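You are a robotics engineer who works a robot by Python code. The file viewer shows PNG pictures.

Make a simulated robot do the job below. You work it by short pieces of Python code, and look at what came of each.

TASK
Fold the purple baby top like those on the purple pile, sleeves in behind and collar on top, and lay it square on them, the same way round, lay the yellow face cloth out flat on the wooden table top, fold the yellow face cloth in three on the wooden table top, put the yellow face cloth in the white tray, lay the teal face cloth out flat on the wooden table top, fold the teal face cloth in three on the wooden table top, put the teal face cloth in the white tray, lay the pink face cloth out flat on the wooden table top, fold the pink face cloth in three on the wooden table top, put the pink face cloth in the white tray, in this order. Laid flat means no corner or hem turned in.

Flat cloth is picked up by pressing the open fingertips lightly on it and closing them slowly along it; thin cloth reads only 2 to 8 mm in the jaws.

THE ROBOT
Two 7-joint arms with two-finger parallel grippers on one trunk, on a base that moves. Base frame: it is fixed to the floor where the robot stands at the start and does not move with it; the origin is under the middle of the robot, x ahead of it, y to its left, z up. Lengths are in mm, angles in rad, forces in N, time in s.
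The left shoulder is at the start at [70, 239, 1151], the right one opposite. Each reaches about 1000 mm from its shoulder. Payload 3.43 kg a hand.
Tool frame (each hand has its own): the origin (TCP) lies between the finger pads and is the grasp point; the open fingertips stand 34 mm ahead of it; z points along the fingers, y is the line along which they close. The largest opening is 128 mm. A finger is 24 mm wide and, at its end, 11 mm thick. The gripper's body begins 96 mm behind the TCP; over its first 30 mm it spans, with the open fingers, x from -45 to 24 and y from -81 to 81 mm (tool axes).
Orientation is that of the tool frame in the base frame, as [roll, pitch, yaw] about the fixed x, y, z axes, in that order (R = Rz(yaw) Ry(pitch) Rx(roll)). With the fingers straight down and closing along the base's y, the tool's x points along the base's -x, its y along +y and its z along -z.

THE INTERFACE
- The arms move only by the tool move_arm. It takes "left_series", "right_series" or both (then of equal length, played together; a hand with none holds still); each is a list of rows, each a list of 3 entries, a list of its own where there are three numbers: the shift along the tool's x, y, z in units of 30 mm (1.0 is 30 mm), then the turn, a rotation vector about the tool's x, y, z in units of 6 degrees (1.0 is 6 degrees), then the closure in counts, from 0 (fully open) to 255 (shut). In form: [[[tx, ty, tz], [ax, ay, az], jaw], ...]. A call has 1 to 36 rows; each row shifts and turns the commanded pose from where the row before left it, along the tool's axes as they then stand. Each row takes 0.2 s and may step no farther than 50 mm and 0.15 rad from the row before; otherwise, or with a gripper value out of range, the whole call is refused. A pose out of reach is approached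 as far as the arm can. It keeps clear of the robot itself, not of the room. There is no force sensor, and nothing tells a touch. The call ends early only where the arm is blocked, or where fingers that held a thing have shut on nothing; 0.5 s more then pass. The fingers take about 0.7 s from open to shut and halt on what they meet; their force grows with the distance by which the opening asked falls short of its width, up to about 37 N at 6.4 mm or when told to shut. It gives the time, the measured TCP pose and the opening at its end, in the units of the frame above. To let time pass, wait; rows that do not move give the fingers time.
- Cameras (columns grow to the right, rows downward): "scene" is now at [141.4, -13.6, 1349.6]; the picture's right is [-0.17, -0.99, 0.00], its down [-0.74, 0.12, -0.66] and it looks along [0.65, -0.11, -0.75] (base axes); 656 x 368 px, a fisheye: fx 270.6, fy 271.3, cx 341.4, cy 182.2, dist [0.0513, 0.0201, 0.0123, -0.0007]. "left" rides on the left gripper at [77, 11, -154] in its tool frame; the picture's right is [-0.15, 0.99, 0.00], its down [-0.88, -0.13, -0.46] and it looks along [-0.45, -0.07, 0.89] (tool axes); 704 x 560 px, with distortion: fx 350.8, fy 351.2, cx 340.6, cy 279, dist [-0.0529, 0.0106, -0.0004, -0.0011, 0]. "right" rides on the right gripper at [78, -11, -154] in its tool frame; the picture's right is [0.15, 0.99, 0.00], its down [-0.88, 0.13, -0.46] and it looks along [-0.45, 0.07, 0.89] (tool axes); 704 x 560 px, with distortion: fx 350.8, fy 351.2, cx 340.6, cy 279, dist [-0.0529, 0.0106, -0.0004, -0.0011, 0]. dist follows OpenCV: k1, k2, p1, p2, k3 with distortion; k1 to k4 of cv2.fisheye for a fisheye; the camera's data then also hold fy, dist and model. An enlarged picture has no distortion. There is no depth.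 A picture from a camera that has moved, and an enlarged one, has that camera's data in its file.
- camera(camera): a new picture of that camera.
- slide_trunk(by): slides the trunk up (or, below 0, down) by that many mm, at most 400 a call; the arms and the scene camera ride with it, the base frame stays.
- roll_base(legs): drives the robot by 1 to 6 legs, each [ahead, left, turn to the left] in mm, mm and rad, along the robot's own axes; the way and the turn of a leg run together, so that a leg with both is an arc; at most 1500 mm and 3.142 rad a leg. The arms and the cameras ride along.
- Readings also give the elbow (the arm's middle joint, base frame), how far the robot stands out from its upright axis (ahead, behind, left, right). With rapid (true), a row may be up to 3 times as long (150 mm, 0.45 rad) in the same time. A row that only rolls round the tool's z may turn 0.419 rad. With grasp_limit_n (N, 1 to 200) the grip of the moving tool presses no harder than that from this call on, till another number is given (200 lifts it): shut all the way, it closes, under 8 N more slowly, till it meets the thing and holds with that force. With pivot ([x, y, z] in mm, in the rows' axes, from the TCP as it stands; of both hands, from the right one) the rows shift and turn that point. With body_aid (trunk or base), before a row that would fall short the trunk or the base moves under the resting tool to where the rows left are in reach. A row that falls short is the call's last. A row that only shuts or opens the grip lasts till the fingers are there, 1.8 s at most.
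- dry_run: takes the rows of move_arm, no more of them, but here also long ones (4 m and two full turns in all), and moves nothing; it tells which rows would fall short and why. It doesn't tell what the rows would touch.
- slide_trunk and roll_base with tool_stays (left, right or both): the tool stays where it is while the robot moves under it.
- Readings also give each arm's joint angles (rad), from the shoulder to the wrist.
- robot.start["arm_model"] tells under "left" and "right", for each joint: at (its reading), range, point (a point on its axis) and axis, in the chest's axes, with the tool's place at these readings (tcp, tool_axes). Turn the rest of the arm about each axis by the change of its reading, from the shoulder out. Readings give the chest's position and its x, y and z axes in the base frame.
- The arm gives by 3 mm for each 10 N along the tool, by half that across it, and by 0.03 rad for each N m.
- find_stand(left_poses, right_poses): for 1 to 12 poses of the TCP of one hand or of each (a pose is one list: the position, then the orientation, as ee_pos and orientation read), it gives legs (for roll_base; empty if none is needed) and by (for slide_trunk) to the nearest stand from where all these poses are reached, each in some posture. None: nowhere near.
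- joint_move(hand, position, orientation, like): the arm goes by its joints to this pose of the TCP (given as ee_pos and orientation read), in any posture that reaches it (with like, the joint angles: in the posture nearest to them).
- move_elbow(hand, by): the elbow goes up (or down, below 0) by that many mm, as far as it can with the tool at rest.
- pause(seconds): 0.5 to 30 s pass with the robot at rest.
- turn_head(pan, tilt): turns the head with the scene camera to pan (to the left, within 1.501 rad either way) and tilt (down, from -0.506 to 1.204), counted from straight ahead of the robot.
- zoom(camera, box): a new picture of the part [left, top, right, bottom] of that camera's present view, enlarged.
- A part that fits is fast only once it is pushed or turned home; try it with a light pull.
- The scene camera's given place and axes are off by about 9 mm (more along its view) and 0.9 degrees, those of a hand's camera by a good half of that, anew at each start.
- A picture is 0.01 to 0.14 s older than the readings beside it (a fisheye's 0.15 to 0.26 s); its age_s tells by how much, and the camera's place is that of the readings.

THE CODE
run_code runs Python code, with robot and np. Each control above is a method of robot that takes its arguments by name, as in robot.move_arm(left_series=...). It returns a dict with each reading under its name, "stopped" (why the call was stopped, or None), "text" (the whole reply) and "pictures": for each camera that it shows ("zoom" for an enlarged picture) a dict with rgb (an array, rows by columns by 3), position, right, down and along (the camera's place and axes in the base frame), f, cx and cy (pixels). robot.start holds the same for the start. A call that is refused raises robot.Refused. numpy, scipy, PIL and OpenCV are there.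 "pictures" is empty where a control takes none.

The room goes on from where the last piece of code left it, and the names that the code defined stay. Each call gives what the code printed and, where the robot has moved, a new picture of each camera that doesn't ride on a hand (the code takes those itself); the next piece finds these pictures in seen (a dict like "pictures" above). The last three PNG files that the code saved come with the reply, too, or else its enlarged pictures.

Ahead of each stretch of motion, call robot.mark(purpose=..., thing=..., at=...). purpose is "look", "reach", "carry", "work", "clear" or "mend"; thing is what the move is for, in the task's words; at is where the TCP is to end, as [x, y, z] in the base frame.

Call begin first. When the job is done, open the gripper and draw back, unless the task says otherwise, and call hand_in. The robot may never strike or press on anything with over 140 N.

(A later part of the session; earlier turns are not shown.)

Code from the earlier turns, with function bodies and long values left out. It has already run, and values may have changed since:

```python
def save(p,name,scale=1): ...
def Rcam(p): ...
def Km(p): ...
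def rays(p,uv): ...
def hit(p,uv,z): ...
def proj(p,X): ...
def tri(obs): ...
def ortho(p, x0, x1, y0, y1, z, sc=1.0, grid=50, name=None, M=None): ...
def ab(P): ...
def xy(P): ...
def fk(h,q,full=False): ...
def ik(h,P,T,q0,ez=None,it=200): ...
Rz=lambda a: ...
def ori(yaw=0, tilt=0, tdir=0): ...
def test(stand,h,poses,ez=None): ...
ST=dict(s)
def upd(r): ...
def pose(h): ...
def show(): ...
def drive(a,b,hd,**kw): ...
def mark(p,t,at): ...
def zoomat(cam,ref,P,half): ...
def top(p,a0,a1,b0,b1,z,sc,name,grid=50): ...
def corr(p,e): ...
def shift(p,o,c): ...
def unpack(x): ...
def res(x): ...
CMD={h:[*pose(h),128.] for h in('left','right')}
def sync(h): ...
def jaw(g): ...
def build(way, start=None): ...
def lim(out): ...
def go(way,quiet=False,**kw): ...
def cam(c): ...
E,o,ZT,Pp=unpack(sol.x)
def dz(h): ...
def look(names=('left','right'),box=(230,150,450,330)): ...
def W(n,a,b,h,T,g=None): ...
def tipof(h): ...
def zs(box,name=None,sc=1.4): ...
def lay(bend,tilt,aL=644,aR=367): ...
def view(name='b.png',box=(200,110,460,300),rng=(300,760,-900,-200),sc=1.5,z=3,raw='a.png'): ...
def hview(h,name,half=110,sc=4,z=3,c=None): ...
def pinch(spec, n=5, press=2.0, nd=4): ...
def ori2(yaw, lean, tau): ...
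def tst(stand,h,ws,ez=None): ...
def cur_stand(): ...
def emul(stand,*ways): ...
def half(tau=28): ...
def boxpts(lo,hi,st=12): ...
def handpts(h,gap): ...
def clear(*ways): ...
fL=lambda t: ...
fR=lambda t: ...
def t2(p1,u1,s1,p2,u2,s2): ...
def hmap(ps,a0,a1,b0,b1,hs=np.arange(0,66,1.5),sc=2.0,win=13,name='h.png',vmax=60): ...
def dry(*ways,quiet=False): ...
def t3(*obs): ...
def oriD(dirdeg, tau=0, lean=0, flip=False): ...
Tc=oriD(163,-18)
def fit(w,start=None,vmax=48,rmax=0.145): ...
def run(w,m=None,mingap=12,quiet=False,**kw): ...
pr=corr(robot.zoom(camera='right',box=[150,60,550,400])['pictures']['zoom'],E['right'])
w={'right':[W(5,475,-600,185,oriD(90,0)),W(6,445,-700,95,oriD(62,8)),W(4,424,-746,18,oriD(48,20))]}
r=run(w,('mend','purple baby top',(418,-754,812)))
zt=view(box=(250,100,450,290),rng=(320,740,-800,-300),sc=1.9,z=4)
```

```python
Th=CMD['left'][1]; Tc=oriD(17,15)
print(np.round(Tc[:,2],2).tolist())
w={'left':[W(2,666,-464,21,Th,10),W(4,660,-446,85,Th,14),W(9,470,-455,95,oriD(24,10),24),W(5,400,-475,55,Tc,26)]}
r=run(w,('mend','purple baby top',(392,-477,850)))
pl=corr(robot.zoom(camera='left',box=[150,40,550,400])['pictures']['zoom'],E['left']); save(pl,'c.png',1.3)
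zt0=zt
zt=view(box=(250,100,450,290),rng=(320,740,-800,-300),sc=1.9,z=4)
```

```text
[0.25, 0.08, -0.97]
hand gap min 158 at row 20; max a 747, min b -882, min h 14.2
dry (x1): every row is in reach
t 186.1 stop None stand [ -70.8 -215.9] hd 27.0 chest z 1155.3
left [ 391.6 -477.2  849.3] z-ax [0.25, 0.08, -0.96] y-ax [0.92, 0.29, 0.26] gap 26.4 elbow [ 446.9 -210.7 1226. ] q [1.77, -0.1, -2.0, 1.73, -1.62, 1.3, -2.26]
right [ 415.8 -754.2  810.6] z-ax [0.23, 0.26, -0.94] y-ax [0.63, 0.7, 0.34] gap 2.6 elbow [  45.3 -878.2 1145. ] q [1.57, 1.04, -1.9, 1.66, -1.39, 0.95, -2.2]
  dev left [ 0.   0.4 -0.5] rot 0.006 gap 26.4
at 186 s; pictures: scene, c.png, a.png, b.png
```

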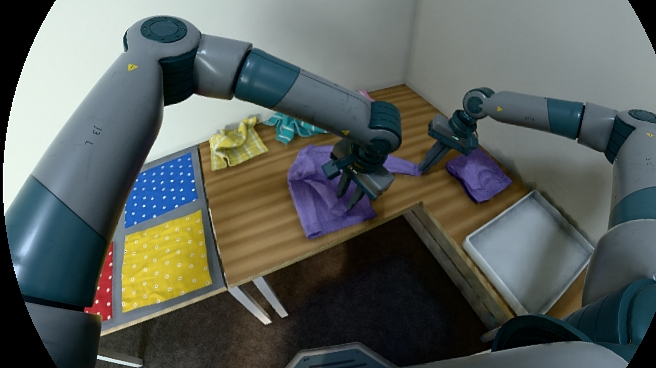

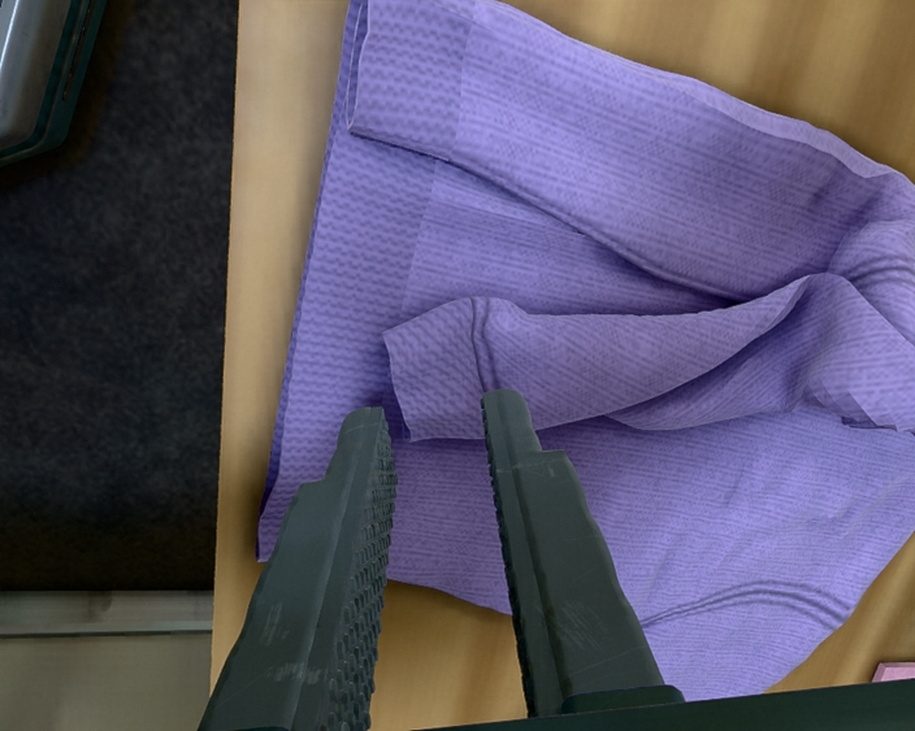

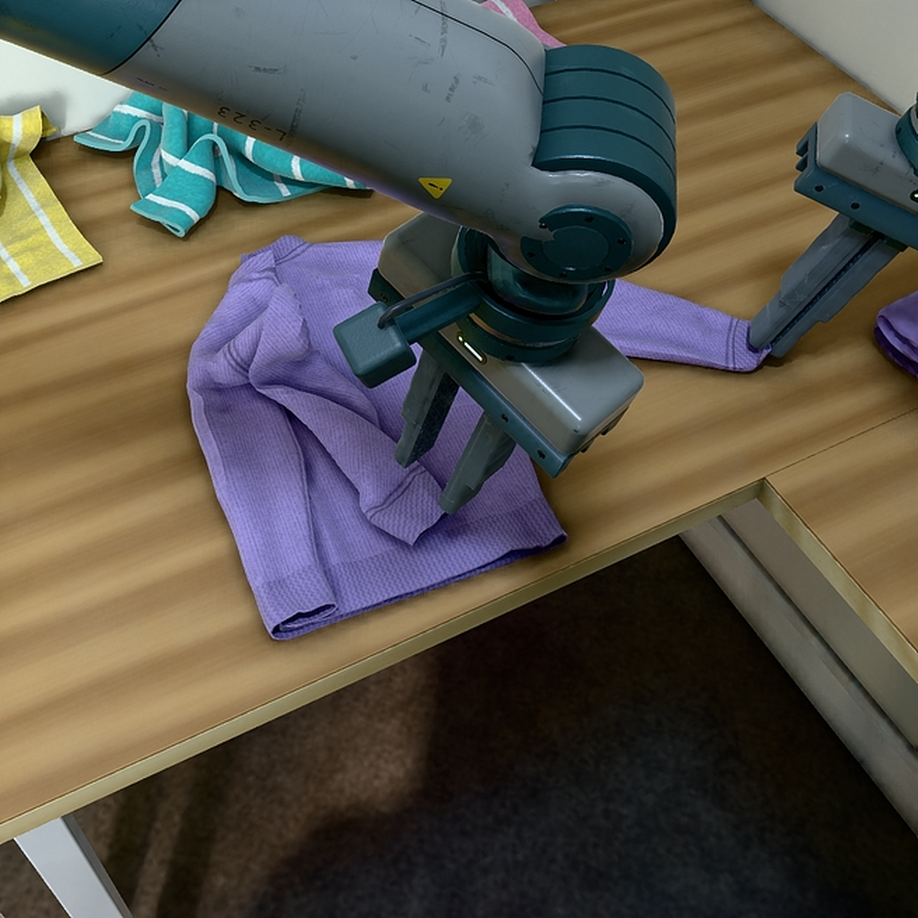

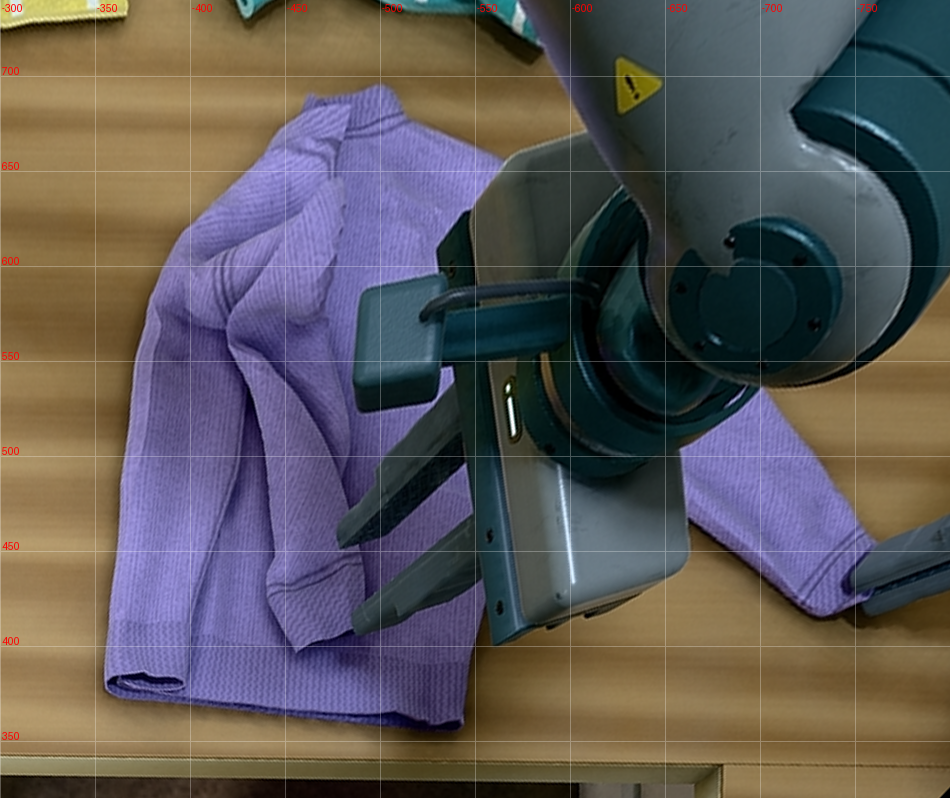

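```python
print(t3((pl,(384,333),1.3),(zt0,(414,546),1.4)),t3((pl,(412,441),1.3),(zt0,(457,511),1.4)),t3((pl,(472,298),1.3),(zt0,(365,515),1.4)),t3((pl,(350,131),1.3),(zt0,(336,607),1.4)))
```

```text
(array([ 389.9, -454.4,   14.6]), [0.9, 0.9]) (array([ 407.2, -494.3,    4.1]), [1.4, 1.4]) (array([ 415.6, -437.1,   25.3]), [3.2, 3.2]) (array([ 374.6, -396.7,   11. ]), [2.1, 2.1])
at 186 s; pictures: none, as the robot has not moved
```

```python
w={'left':[W(3,395,-463,35,Tc,28),W(3,399,-461,10,Tc,28),W(3,404,-459.5,9,Tc,0),W(1,404,-459.5,9,Tc,0)]}
r=run(w,quiet=True)
save(robot.zoom(camera='left',box=[150,40,550,400])['pictures']['zoom'],'c.png',1.3)
if ST['left_finger_gap']>1.2:
    w={'left':[W(4,412,-455,70,oriD(25,8)),W(7,460,-380,180,oriD(70,0))]}
    r=run(w,('mend','purple baby top',(460,-380,976)))
    zs((230,110,410,290),'a.png')
```

```text
hand gap min 158 at row 0; max a 479, min b -882, min h 3.5
dry (x1): every row is in reach
  dev left [-0.5  0.2 -0.6] rot 0.008 gap 2.0
hand gap min 171 at row 1; max a 530, min b -882, min h 6.2
dry (x1): every row is in reach
t 196.3 stop None stand [ -70.8 -215.9] hd 27.0 chest z 1155.9
left [ 459.5 -380.1  976.2] z-ax [-0.0, 0.0, -1.0] y-ax [0.34, 0.94, 0.0] gap 2.0 elbow [ 478.7  -48.8 1289. ] q [1.92, 0.29, -1.87, 1.79, -1.28, 1.32, -1.75]
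right [ 415.7 -754.1  810.7] z-ax [0.23, 0.26, -0.94] y-ax [0.63, 0.7, 0.34] gap 2.6 elbow [  45.3 -878.2 1145. ] q [1.57, 1.04, -1.9, 1.66, -1.39, 0.95, -2.2]
  dev left [-0.5 -0.1  0.2] rot 0.003 gap 2.0
at 196 s; pictures: scene, c.png, a.png
```

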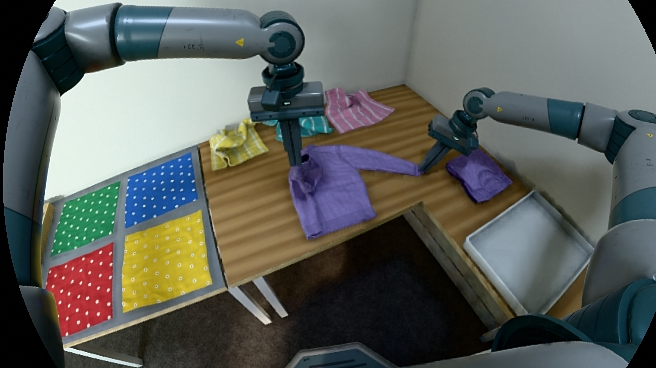

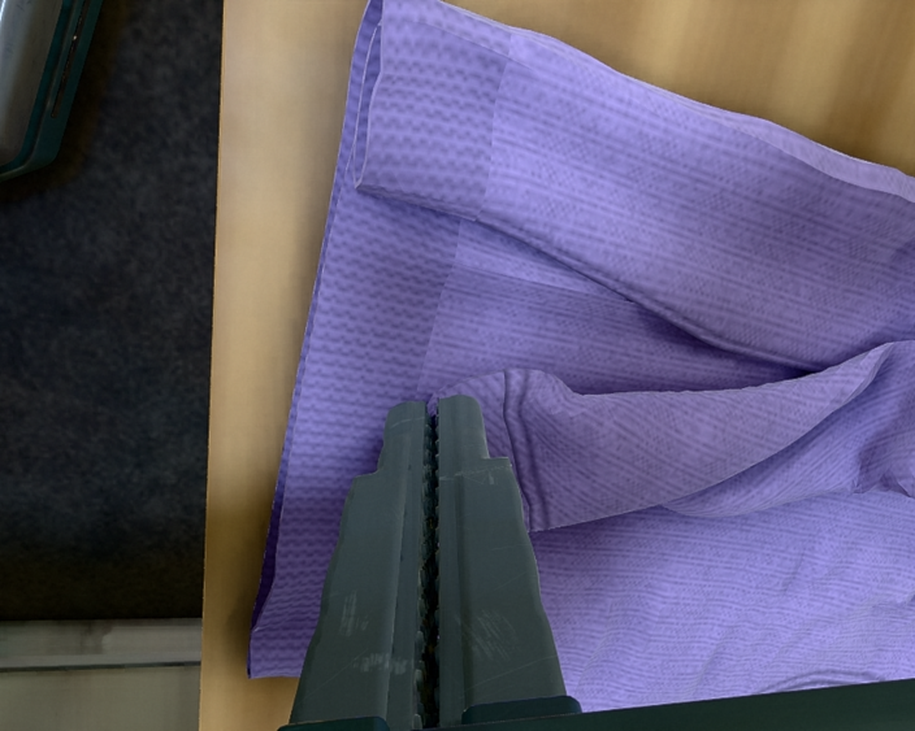

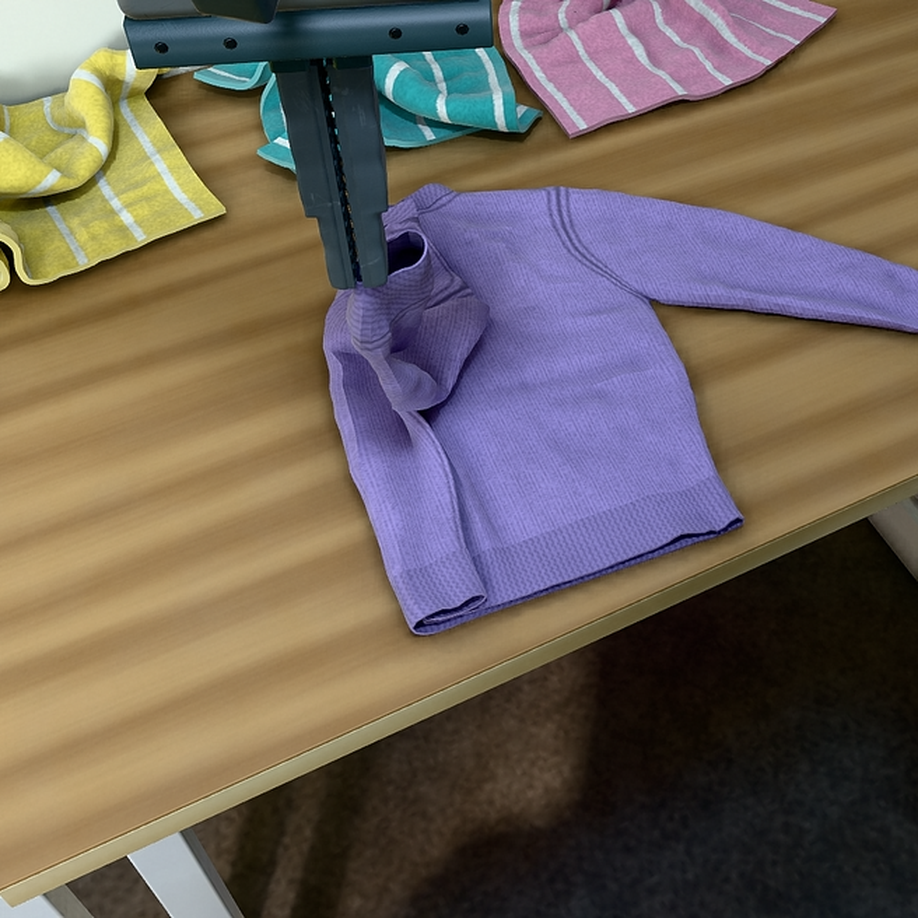

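```python
w={'left':[W(5,495,-280,190,oriD(100,0)),W(5,497,-185,115,oriD(116,-6)),W(5,492,-136,30,oriD(121,-15))]}
r=run(w,('mend','purple baby top',(488,-128,825)))
zt=view(box=(190,100,450,300),rng=(320,740,-800,-100),sc=1.6,z=4)
```

```text
hand gap min 270 at row 0; max a 567, min b -882, min h 14.2
dry (x1): every row is in reach
t 199.8 stop None stand [ -70.8 -215.9] hd 27.0 chest z 1155.6
left [ 486.8 -127.6  825.6] z-ax [0.14, -0.22, -0.97] y-ax [-0.5, 0.83, -0.26] gap 2.0 elbow [ 423.6  234.1 1192. ] q [1.78, 0.99, -2.17, 2.26, -1.94, 0.96, -0.92]
right [ 415.8 -753.6  811. ] z-ax [0.23, 0.26, -0.94] y-ax [0.63, 0.7, 0.34] gap 2.6 elbow [  45.3 -878.2 1144. ] q [1.57, 1.04, -1.9, 1.66, -1.39, 0.95, -2.2]
  dev left [-0.7  0.9  0.8] rot 0.007 gap 2.0
at 200 s; pictures: scene, a.png, b.png
```

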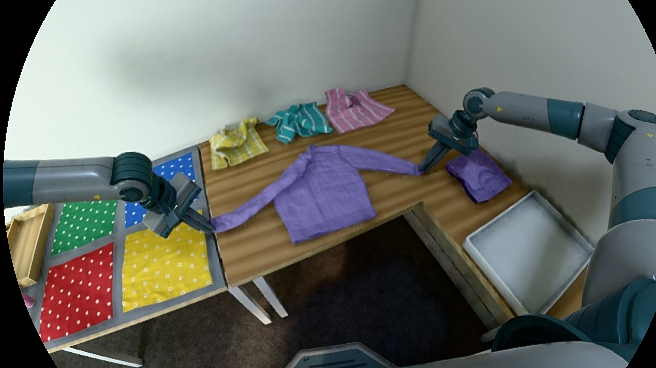

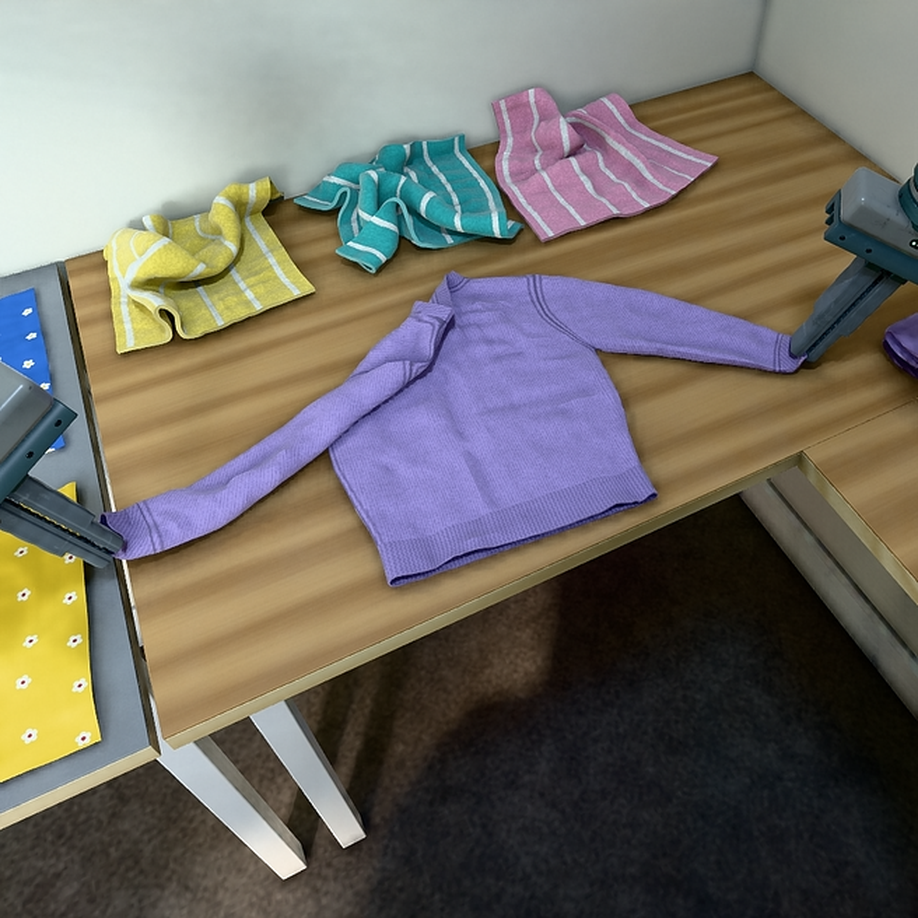

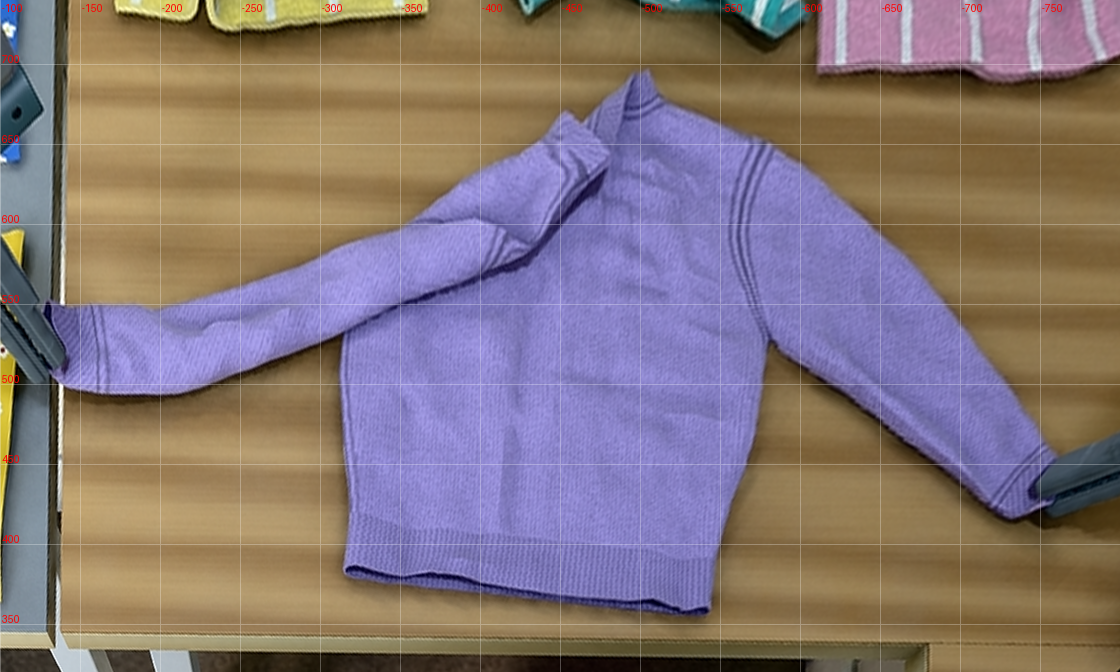

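```python
def spin(y0,y1,pts,tau_end=0):
    n=len(pts); return [W(p[0],p[1],p[2],p[3],oriD(y0+(y1-y0)*p[4],tau_end*(i==n-1))) for i,p in enumerate(pts)]
w1={'left':[W(6,520,-190,150,oriD(150,0)),W(8,560,-255,262,oriD(215,0))]}
r=run(w1,('mend','purple baby top',(560,-255,1058)),quiet=True)
w2={'left':[W(10,575,-250,280,oriD(301,0))]}
if r: r=run(w2,quiet=True)
zs((190,60,450,300),'a.png');
```

```text
hand gap min 431 at row 11; max a 641, min b -882, min h 14.2
dry (x1): every row is in reach
  dev left [-0.9  0.5  0.6] rot 0.007 gap 2.0
hand gap min 439 at row 3; max a 687, min b -882, min h 14.2
dry (x1): every row is in reach
  dev left [-0.8 -0.   0.8] rot 0.004 gap 2.0
at 207 s; pictures: scene, a.png
```

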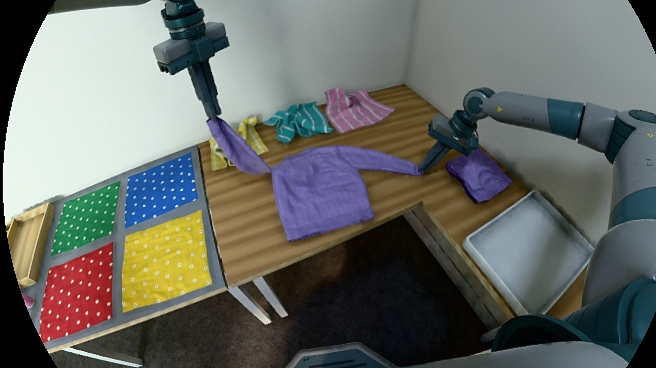

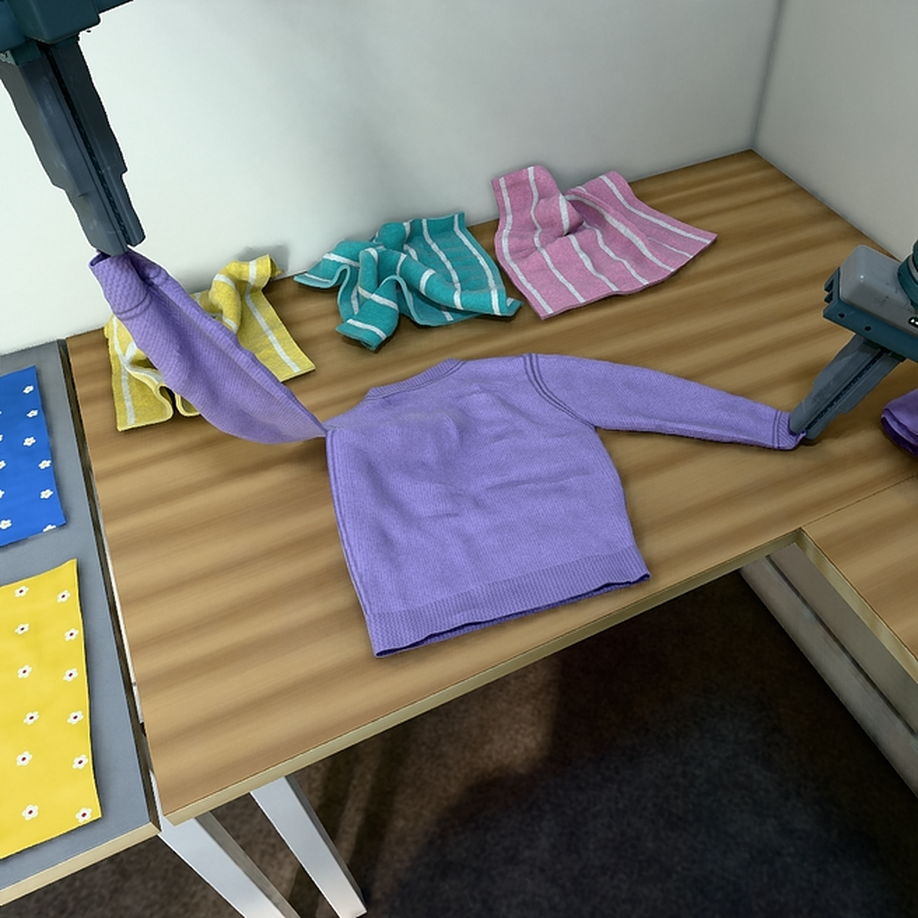

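```python
w={'left':[W(6,530,-175,160,oriD(301,4)),W(7,492,-134,28,oriD(301,15))]}
r=run(w,('mend','purple baby top',(488,-128,825)))
zt=view(box=(190,100,450,300),rng=(320,740,-800,-100),sc=1.6,z=4)
```

```text
hand gap min 452 at row 0; max a 685, min b -882, min h 14.2
dry (x1): every row is in reach
t 210.1 stop None stand [ -70.8 -215.9] hd 27.0 chest z 1156.6
left [ 486.9 -125.4  824. ] z-ax [0.13, -0.22, -0.97] y-ax [0.5, -0.83, 0.26] gap 2.0 elbow [ 421.4  236.2 1190. ] q [1.77, 0.99, -2.17, 2.25, -1.93, 0.95, 2.2]
right [ 415.8 -753.5  810.9] z-ax [0.23, 0.26, -0.94] y-ax [0.63, 0.7, 0.34] gap 2.6 elbow [  45.3 -878.2 1145. ] q [1.56, 1.04, -1.9, 1.66, -1.39, 0.95, -2.2]
  dev left [-0.6  1.   1.2] rot 0.001 gap 2.0
at 210 s; pictures: scene, a.png, b.png
```

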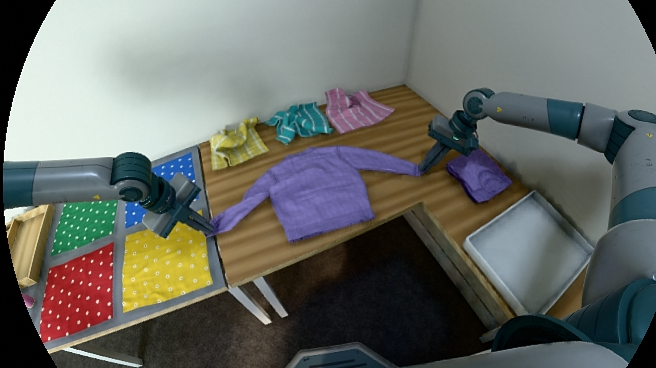

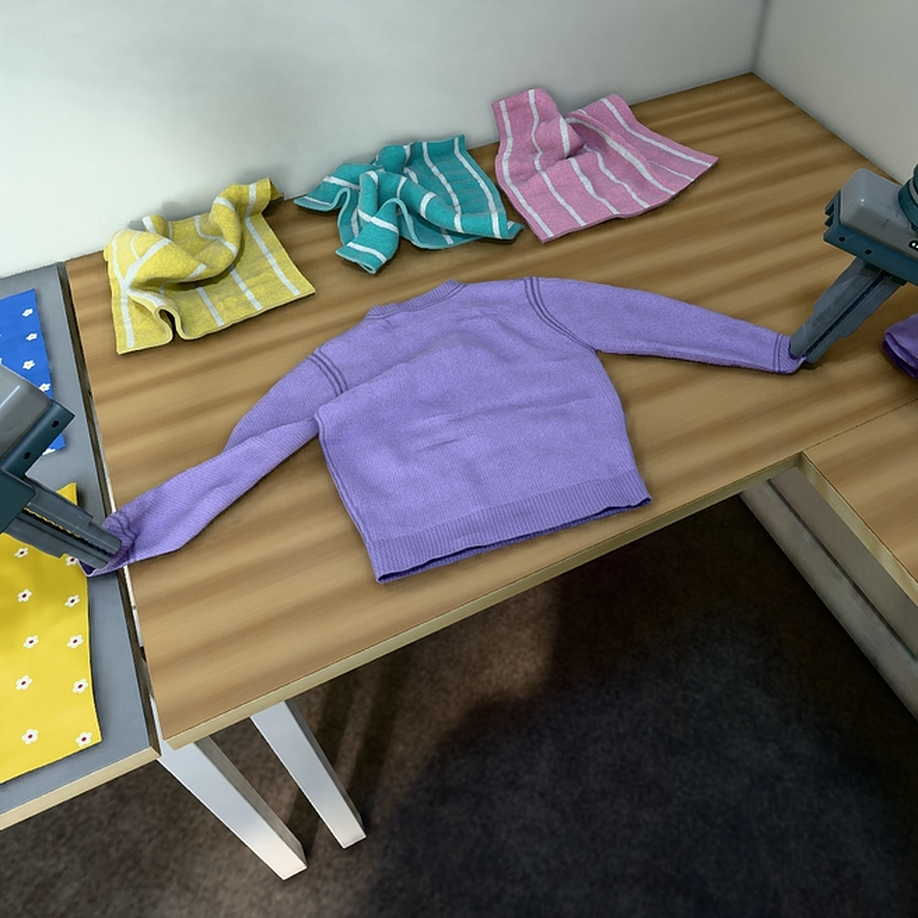

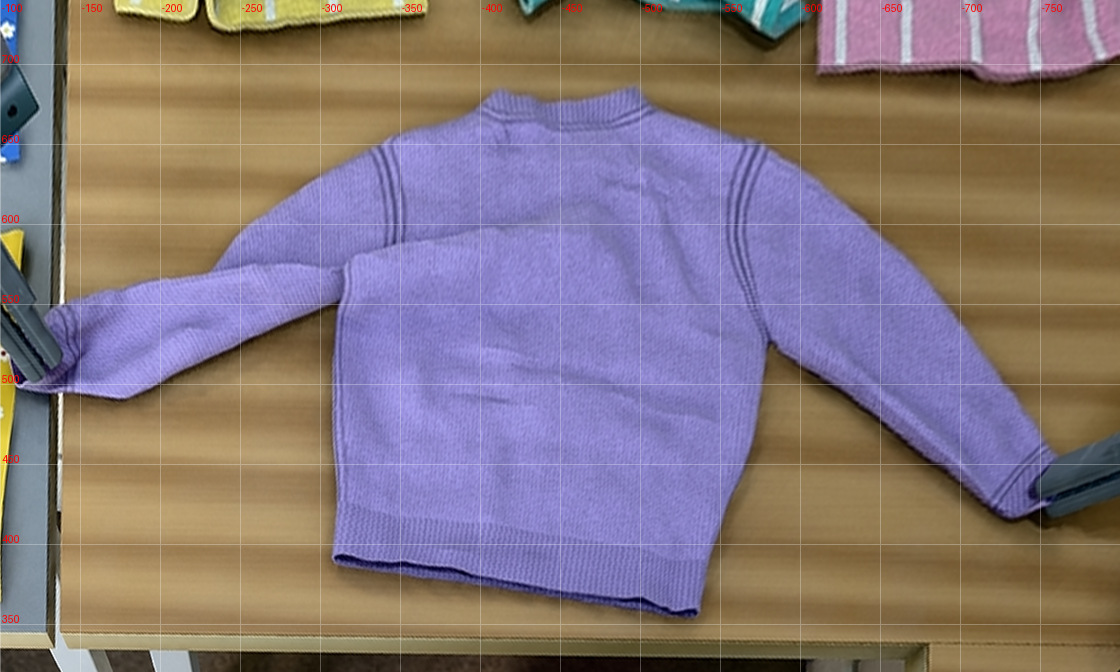

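```python
zs((200,160,300,260),'a.png')
save(cam('left'),'b.png',1.4)
```

```text
at 210 s; pictures: a.png, b.png
```

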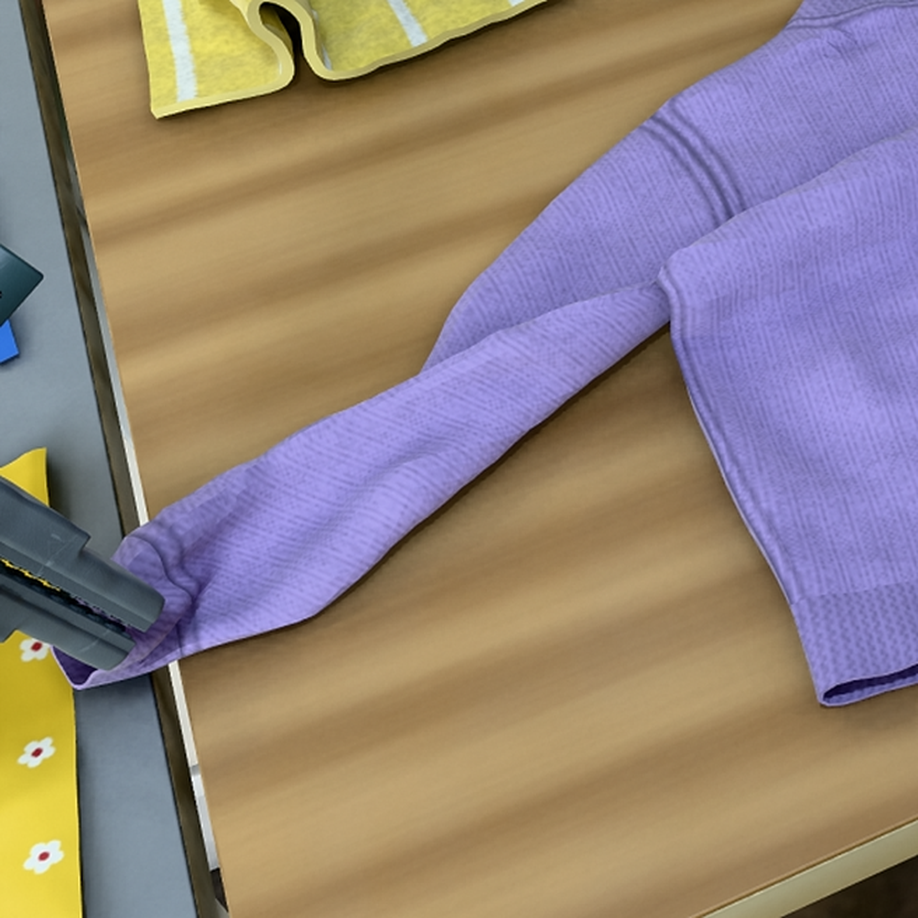

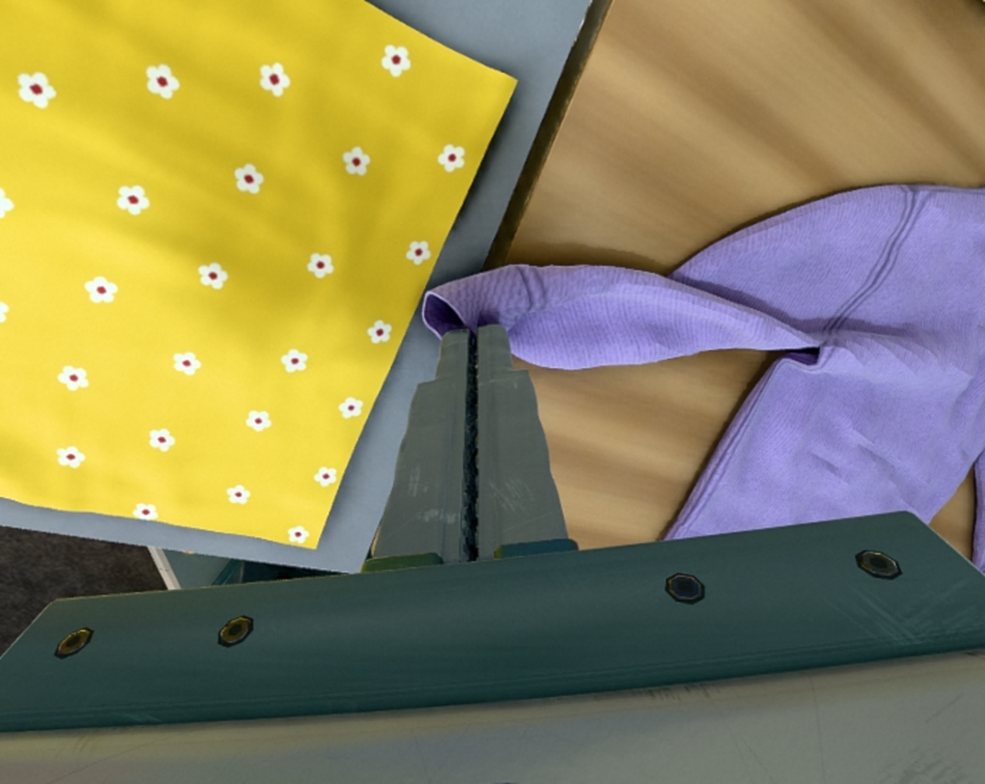

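```python
w={'left':[W(8,485,-178,115,oriD(245,0)),W(12,465,-175,115,oriD(150,0)),W(7,436,-138,28,oriD(124,-14))]}
r=run(w,('mend','purple baby top',(432,-131,823)))
zt=view(box=(190,100,450,300),rng=(320,740,-800,-100),sc=1.6,z=4)
```

```text
hand gap min 435 at row 16; max a 595, min b -882, min h 14.2
dry (x1): every row is in reach
t 216.4 stop None stand [ -70.8 -215.9] hd 27.0 chest z 1156.6
left [ 431.2 -130.1  823.5] z-ax [0.14, -0.2, -0.97] y-ax [-0.54, 0.8, -0.25] gap 2.0 elbow [ 426.4  229.8 1183. ] q [1.74, 0.98, -2.16, 2.41, -2.06, 1.03, -0.69]
right [ 415.8 -753.6  810.9] z-ax [0.23, 0.26, -0.94] y-ax [0.63, 0.7, 0.34] gap 2.6 elbow [  45.3 -878.2 1145. ] q [1.56, 1.04, -1.9, 1.66, -1.39, 0.95, -2.2]
  dev left [-0.2  1.1  0.5] rot 0.004 gap 2.0
at 216 s; pictures: scene, a.png, b.png
```

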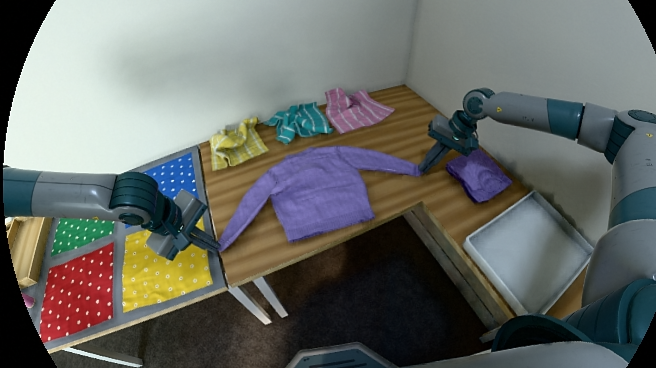

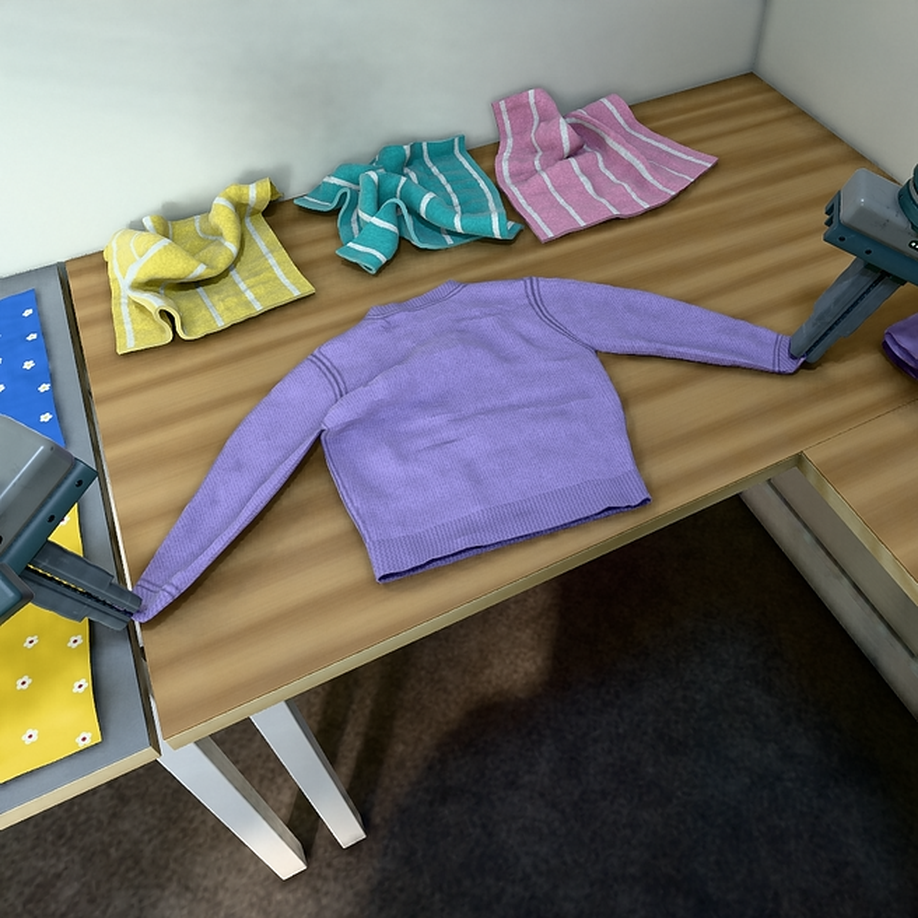

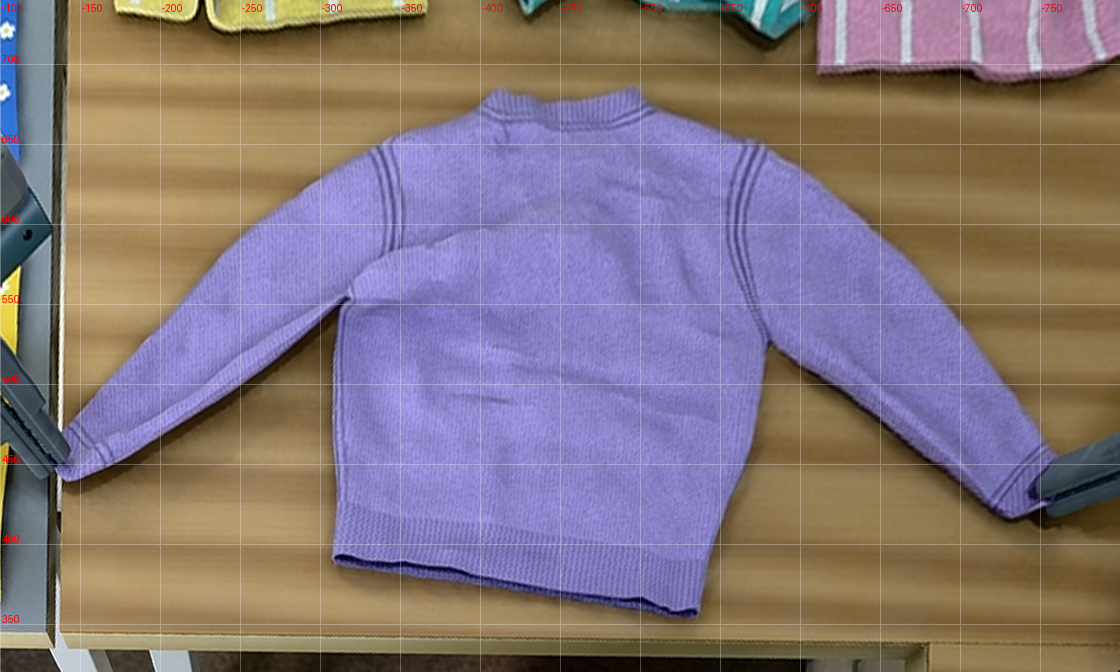

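```python
O=np.array([372.,-425]); ang=np.radians(-8); U=np.array([np.cos(ang),np.sin(ang)]); Vv=np.array([-np.sin(ang),np.cos(ang)])
def B(n,s_,t_,h,T,g=None):
    p=O+s_*U+t_*Vv; return W(n,p[0],p[1],h,T,g)
w={'right':[B(4,98,-285,95,oriD(52,8)),B(5,102,-180,185,oriD(66,0)),B(4,104,-75,205,oriD(82,0)),B(4,102,30,178,oriD(98,4)),B(4,98,115,100,oriD(112,10)),B(4,96,142,38,oriD(119,14))]}
r=run(w,('work','purple baby top',(491,-303,833)))
zt=view(box=(190,100,450,300),rng=(320,740,-700,-150),sc=1.9,z=4)
save(robot.zoom(camera='right',box=[0,0,500,400])['pictures']['zoom'],'c.png',1.3)
```

```text
hand gap min 69 at row 25; max a 587, min b -882, min h 14.2
dry (x1): every row is in reach
t 222.7 stop None stand [ -70.8 -215.9] hd 27.0 chest z 1155.1
left [ 431.6 -129.   823.3] z-ax [0.13, -0.2, -0.97] y-ax [-0.54, 0.8, -0.24] gap 2.0 elbow [ 426.4  229.8 1183. ] q [1.74, 0.98, -2.16, 2.41, -2.05, 1.04, -0.69]
right [ 491. -305.  832.] z-ax [-0.12, 0.21, -0.97] y-ax [-0.47, 0.85, 0.24] gap 2.4 elbow [ 322.5 -623.6 1137. ] q [1.54, 0.13, -1.78, 1.5, -1.36, 1.23, -2.66]
  dev right [ 0.2 -0.1 -1. ] rot 0.003 gap 2.4
at 223 s; pictures: scene, a.png, b.png, c.png
```

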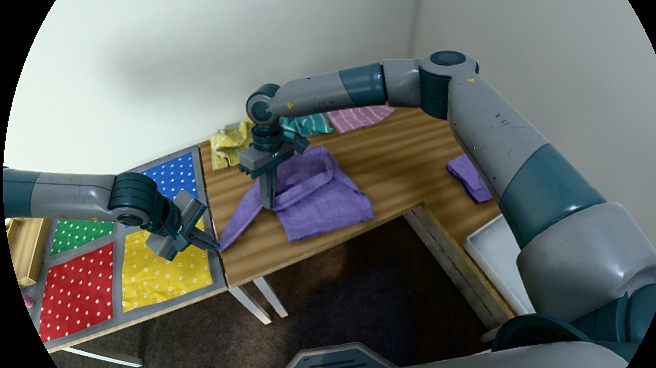

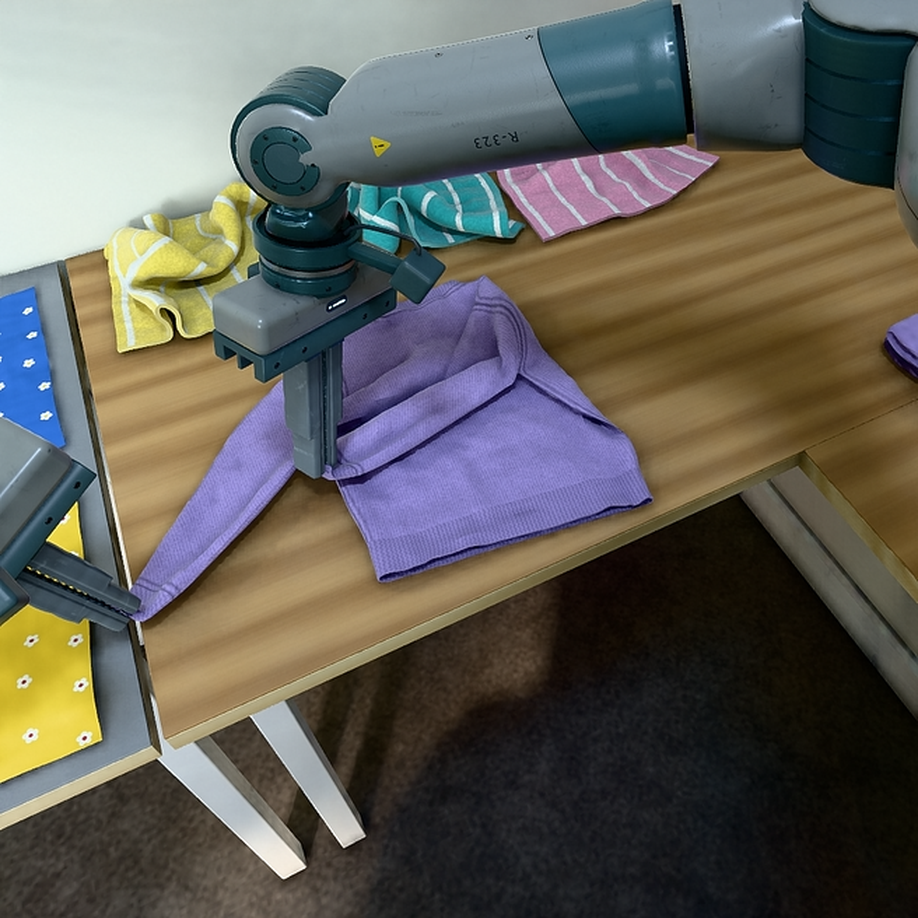

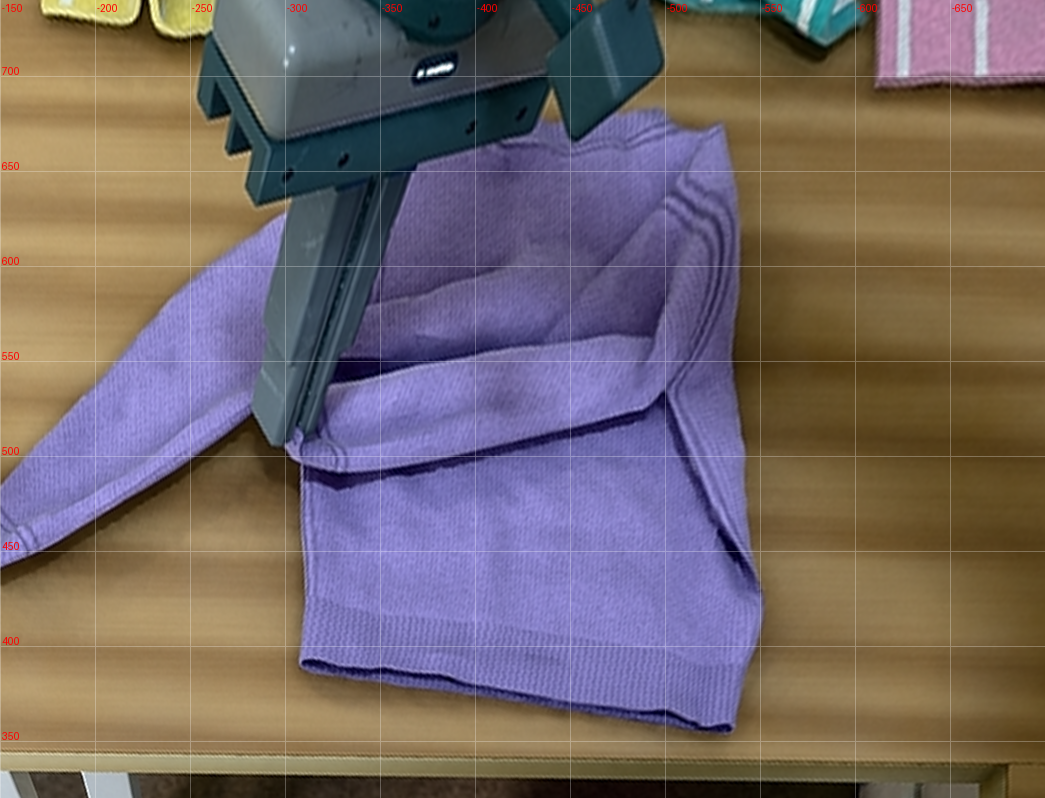

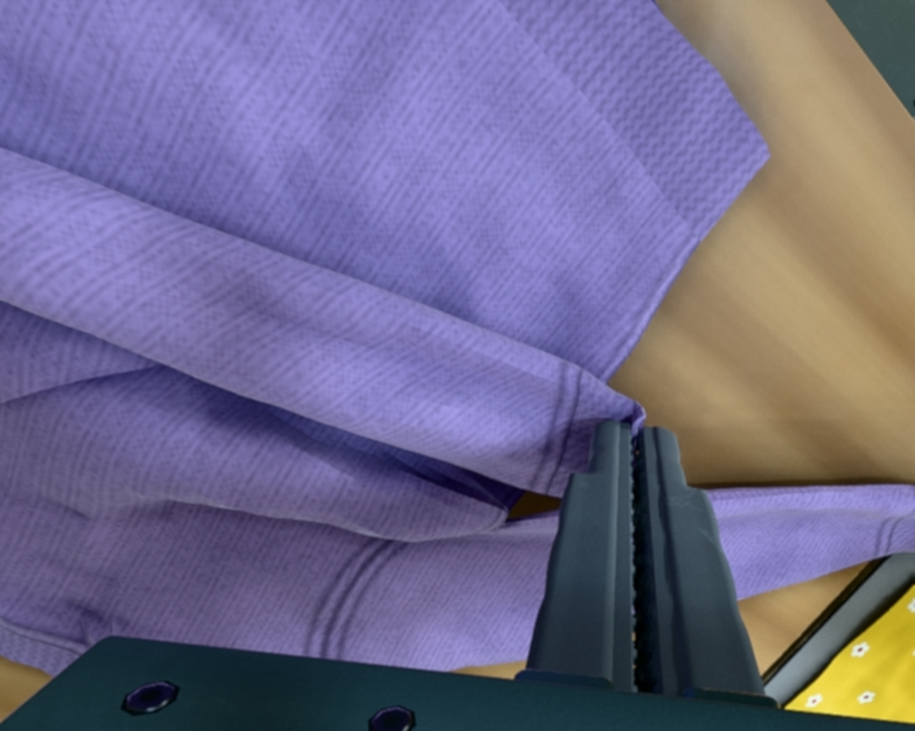

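```python
w={'right':[W(3,468,-294,62,oriD(120,12)),W(4,444,-289,40,oriD(122,14))]}
r=run(w,('work','purple baby top',(448,-296,835)))
zt=view(box=(230,110,410,280),rng=(320,740,-700,-150),sc=1.9,z=4)
save(robot.zoom(camera='right',box=[0,0,500,400])['pictures']['zoom'],'c.png',1.3)
```

```text
hand gap min 39 at row 7; max a 587, min b -426, min h 25.3
dry (x1): every row is in reach
t 224.6 stop None stand [ -70.8 -215.9] hd 27.0 chest z 1155.1
left [ 431.6 -129.   823.3] z-ax [0.13, -0.2, -0.97] y-ax [-0.54, 0.8, -0.24] gap 2.0 elbow [ 426.4  229.8 1183. ] q [1.74, 0.98, -2.16, 2.41, -2.05, 1.04, -0.69]
right [ 448.9 -295.9  834.4] z-ax [-0.13, 0.2, -0.97] y-ax [-0.51, 0.82, 0.24] gap 2.4 elbow [ 318.9 -634.3 1141. ] q [1.55, 0.16, -1.79, 1.65, -1.4, 1.22, -2.58]
  dev right [ 0.5  0.1 -0.6] rot 0.004 gap 2.4
at 225 s; pictures: scene, a.png, b.png, c.png
```

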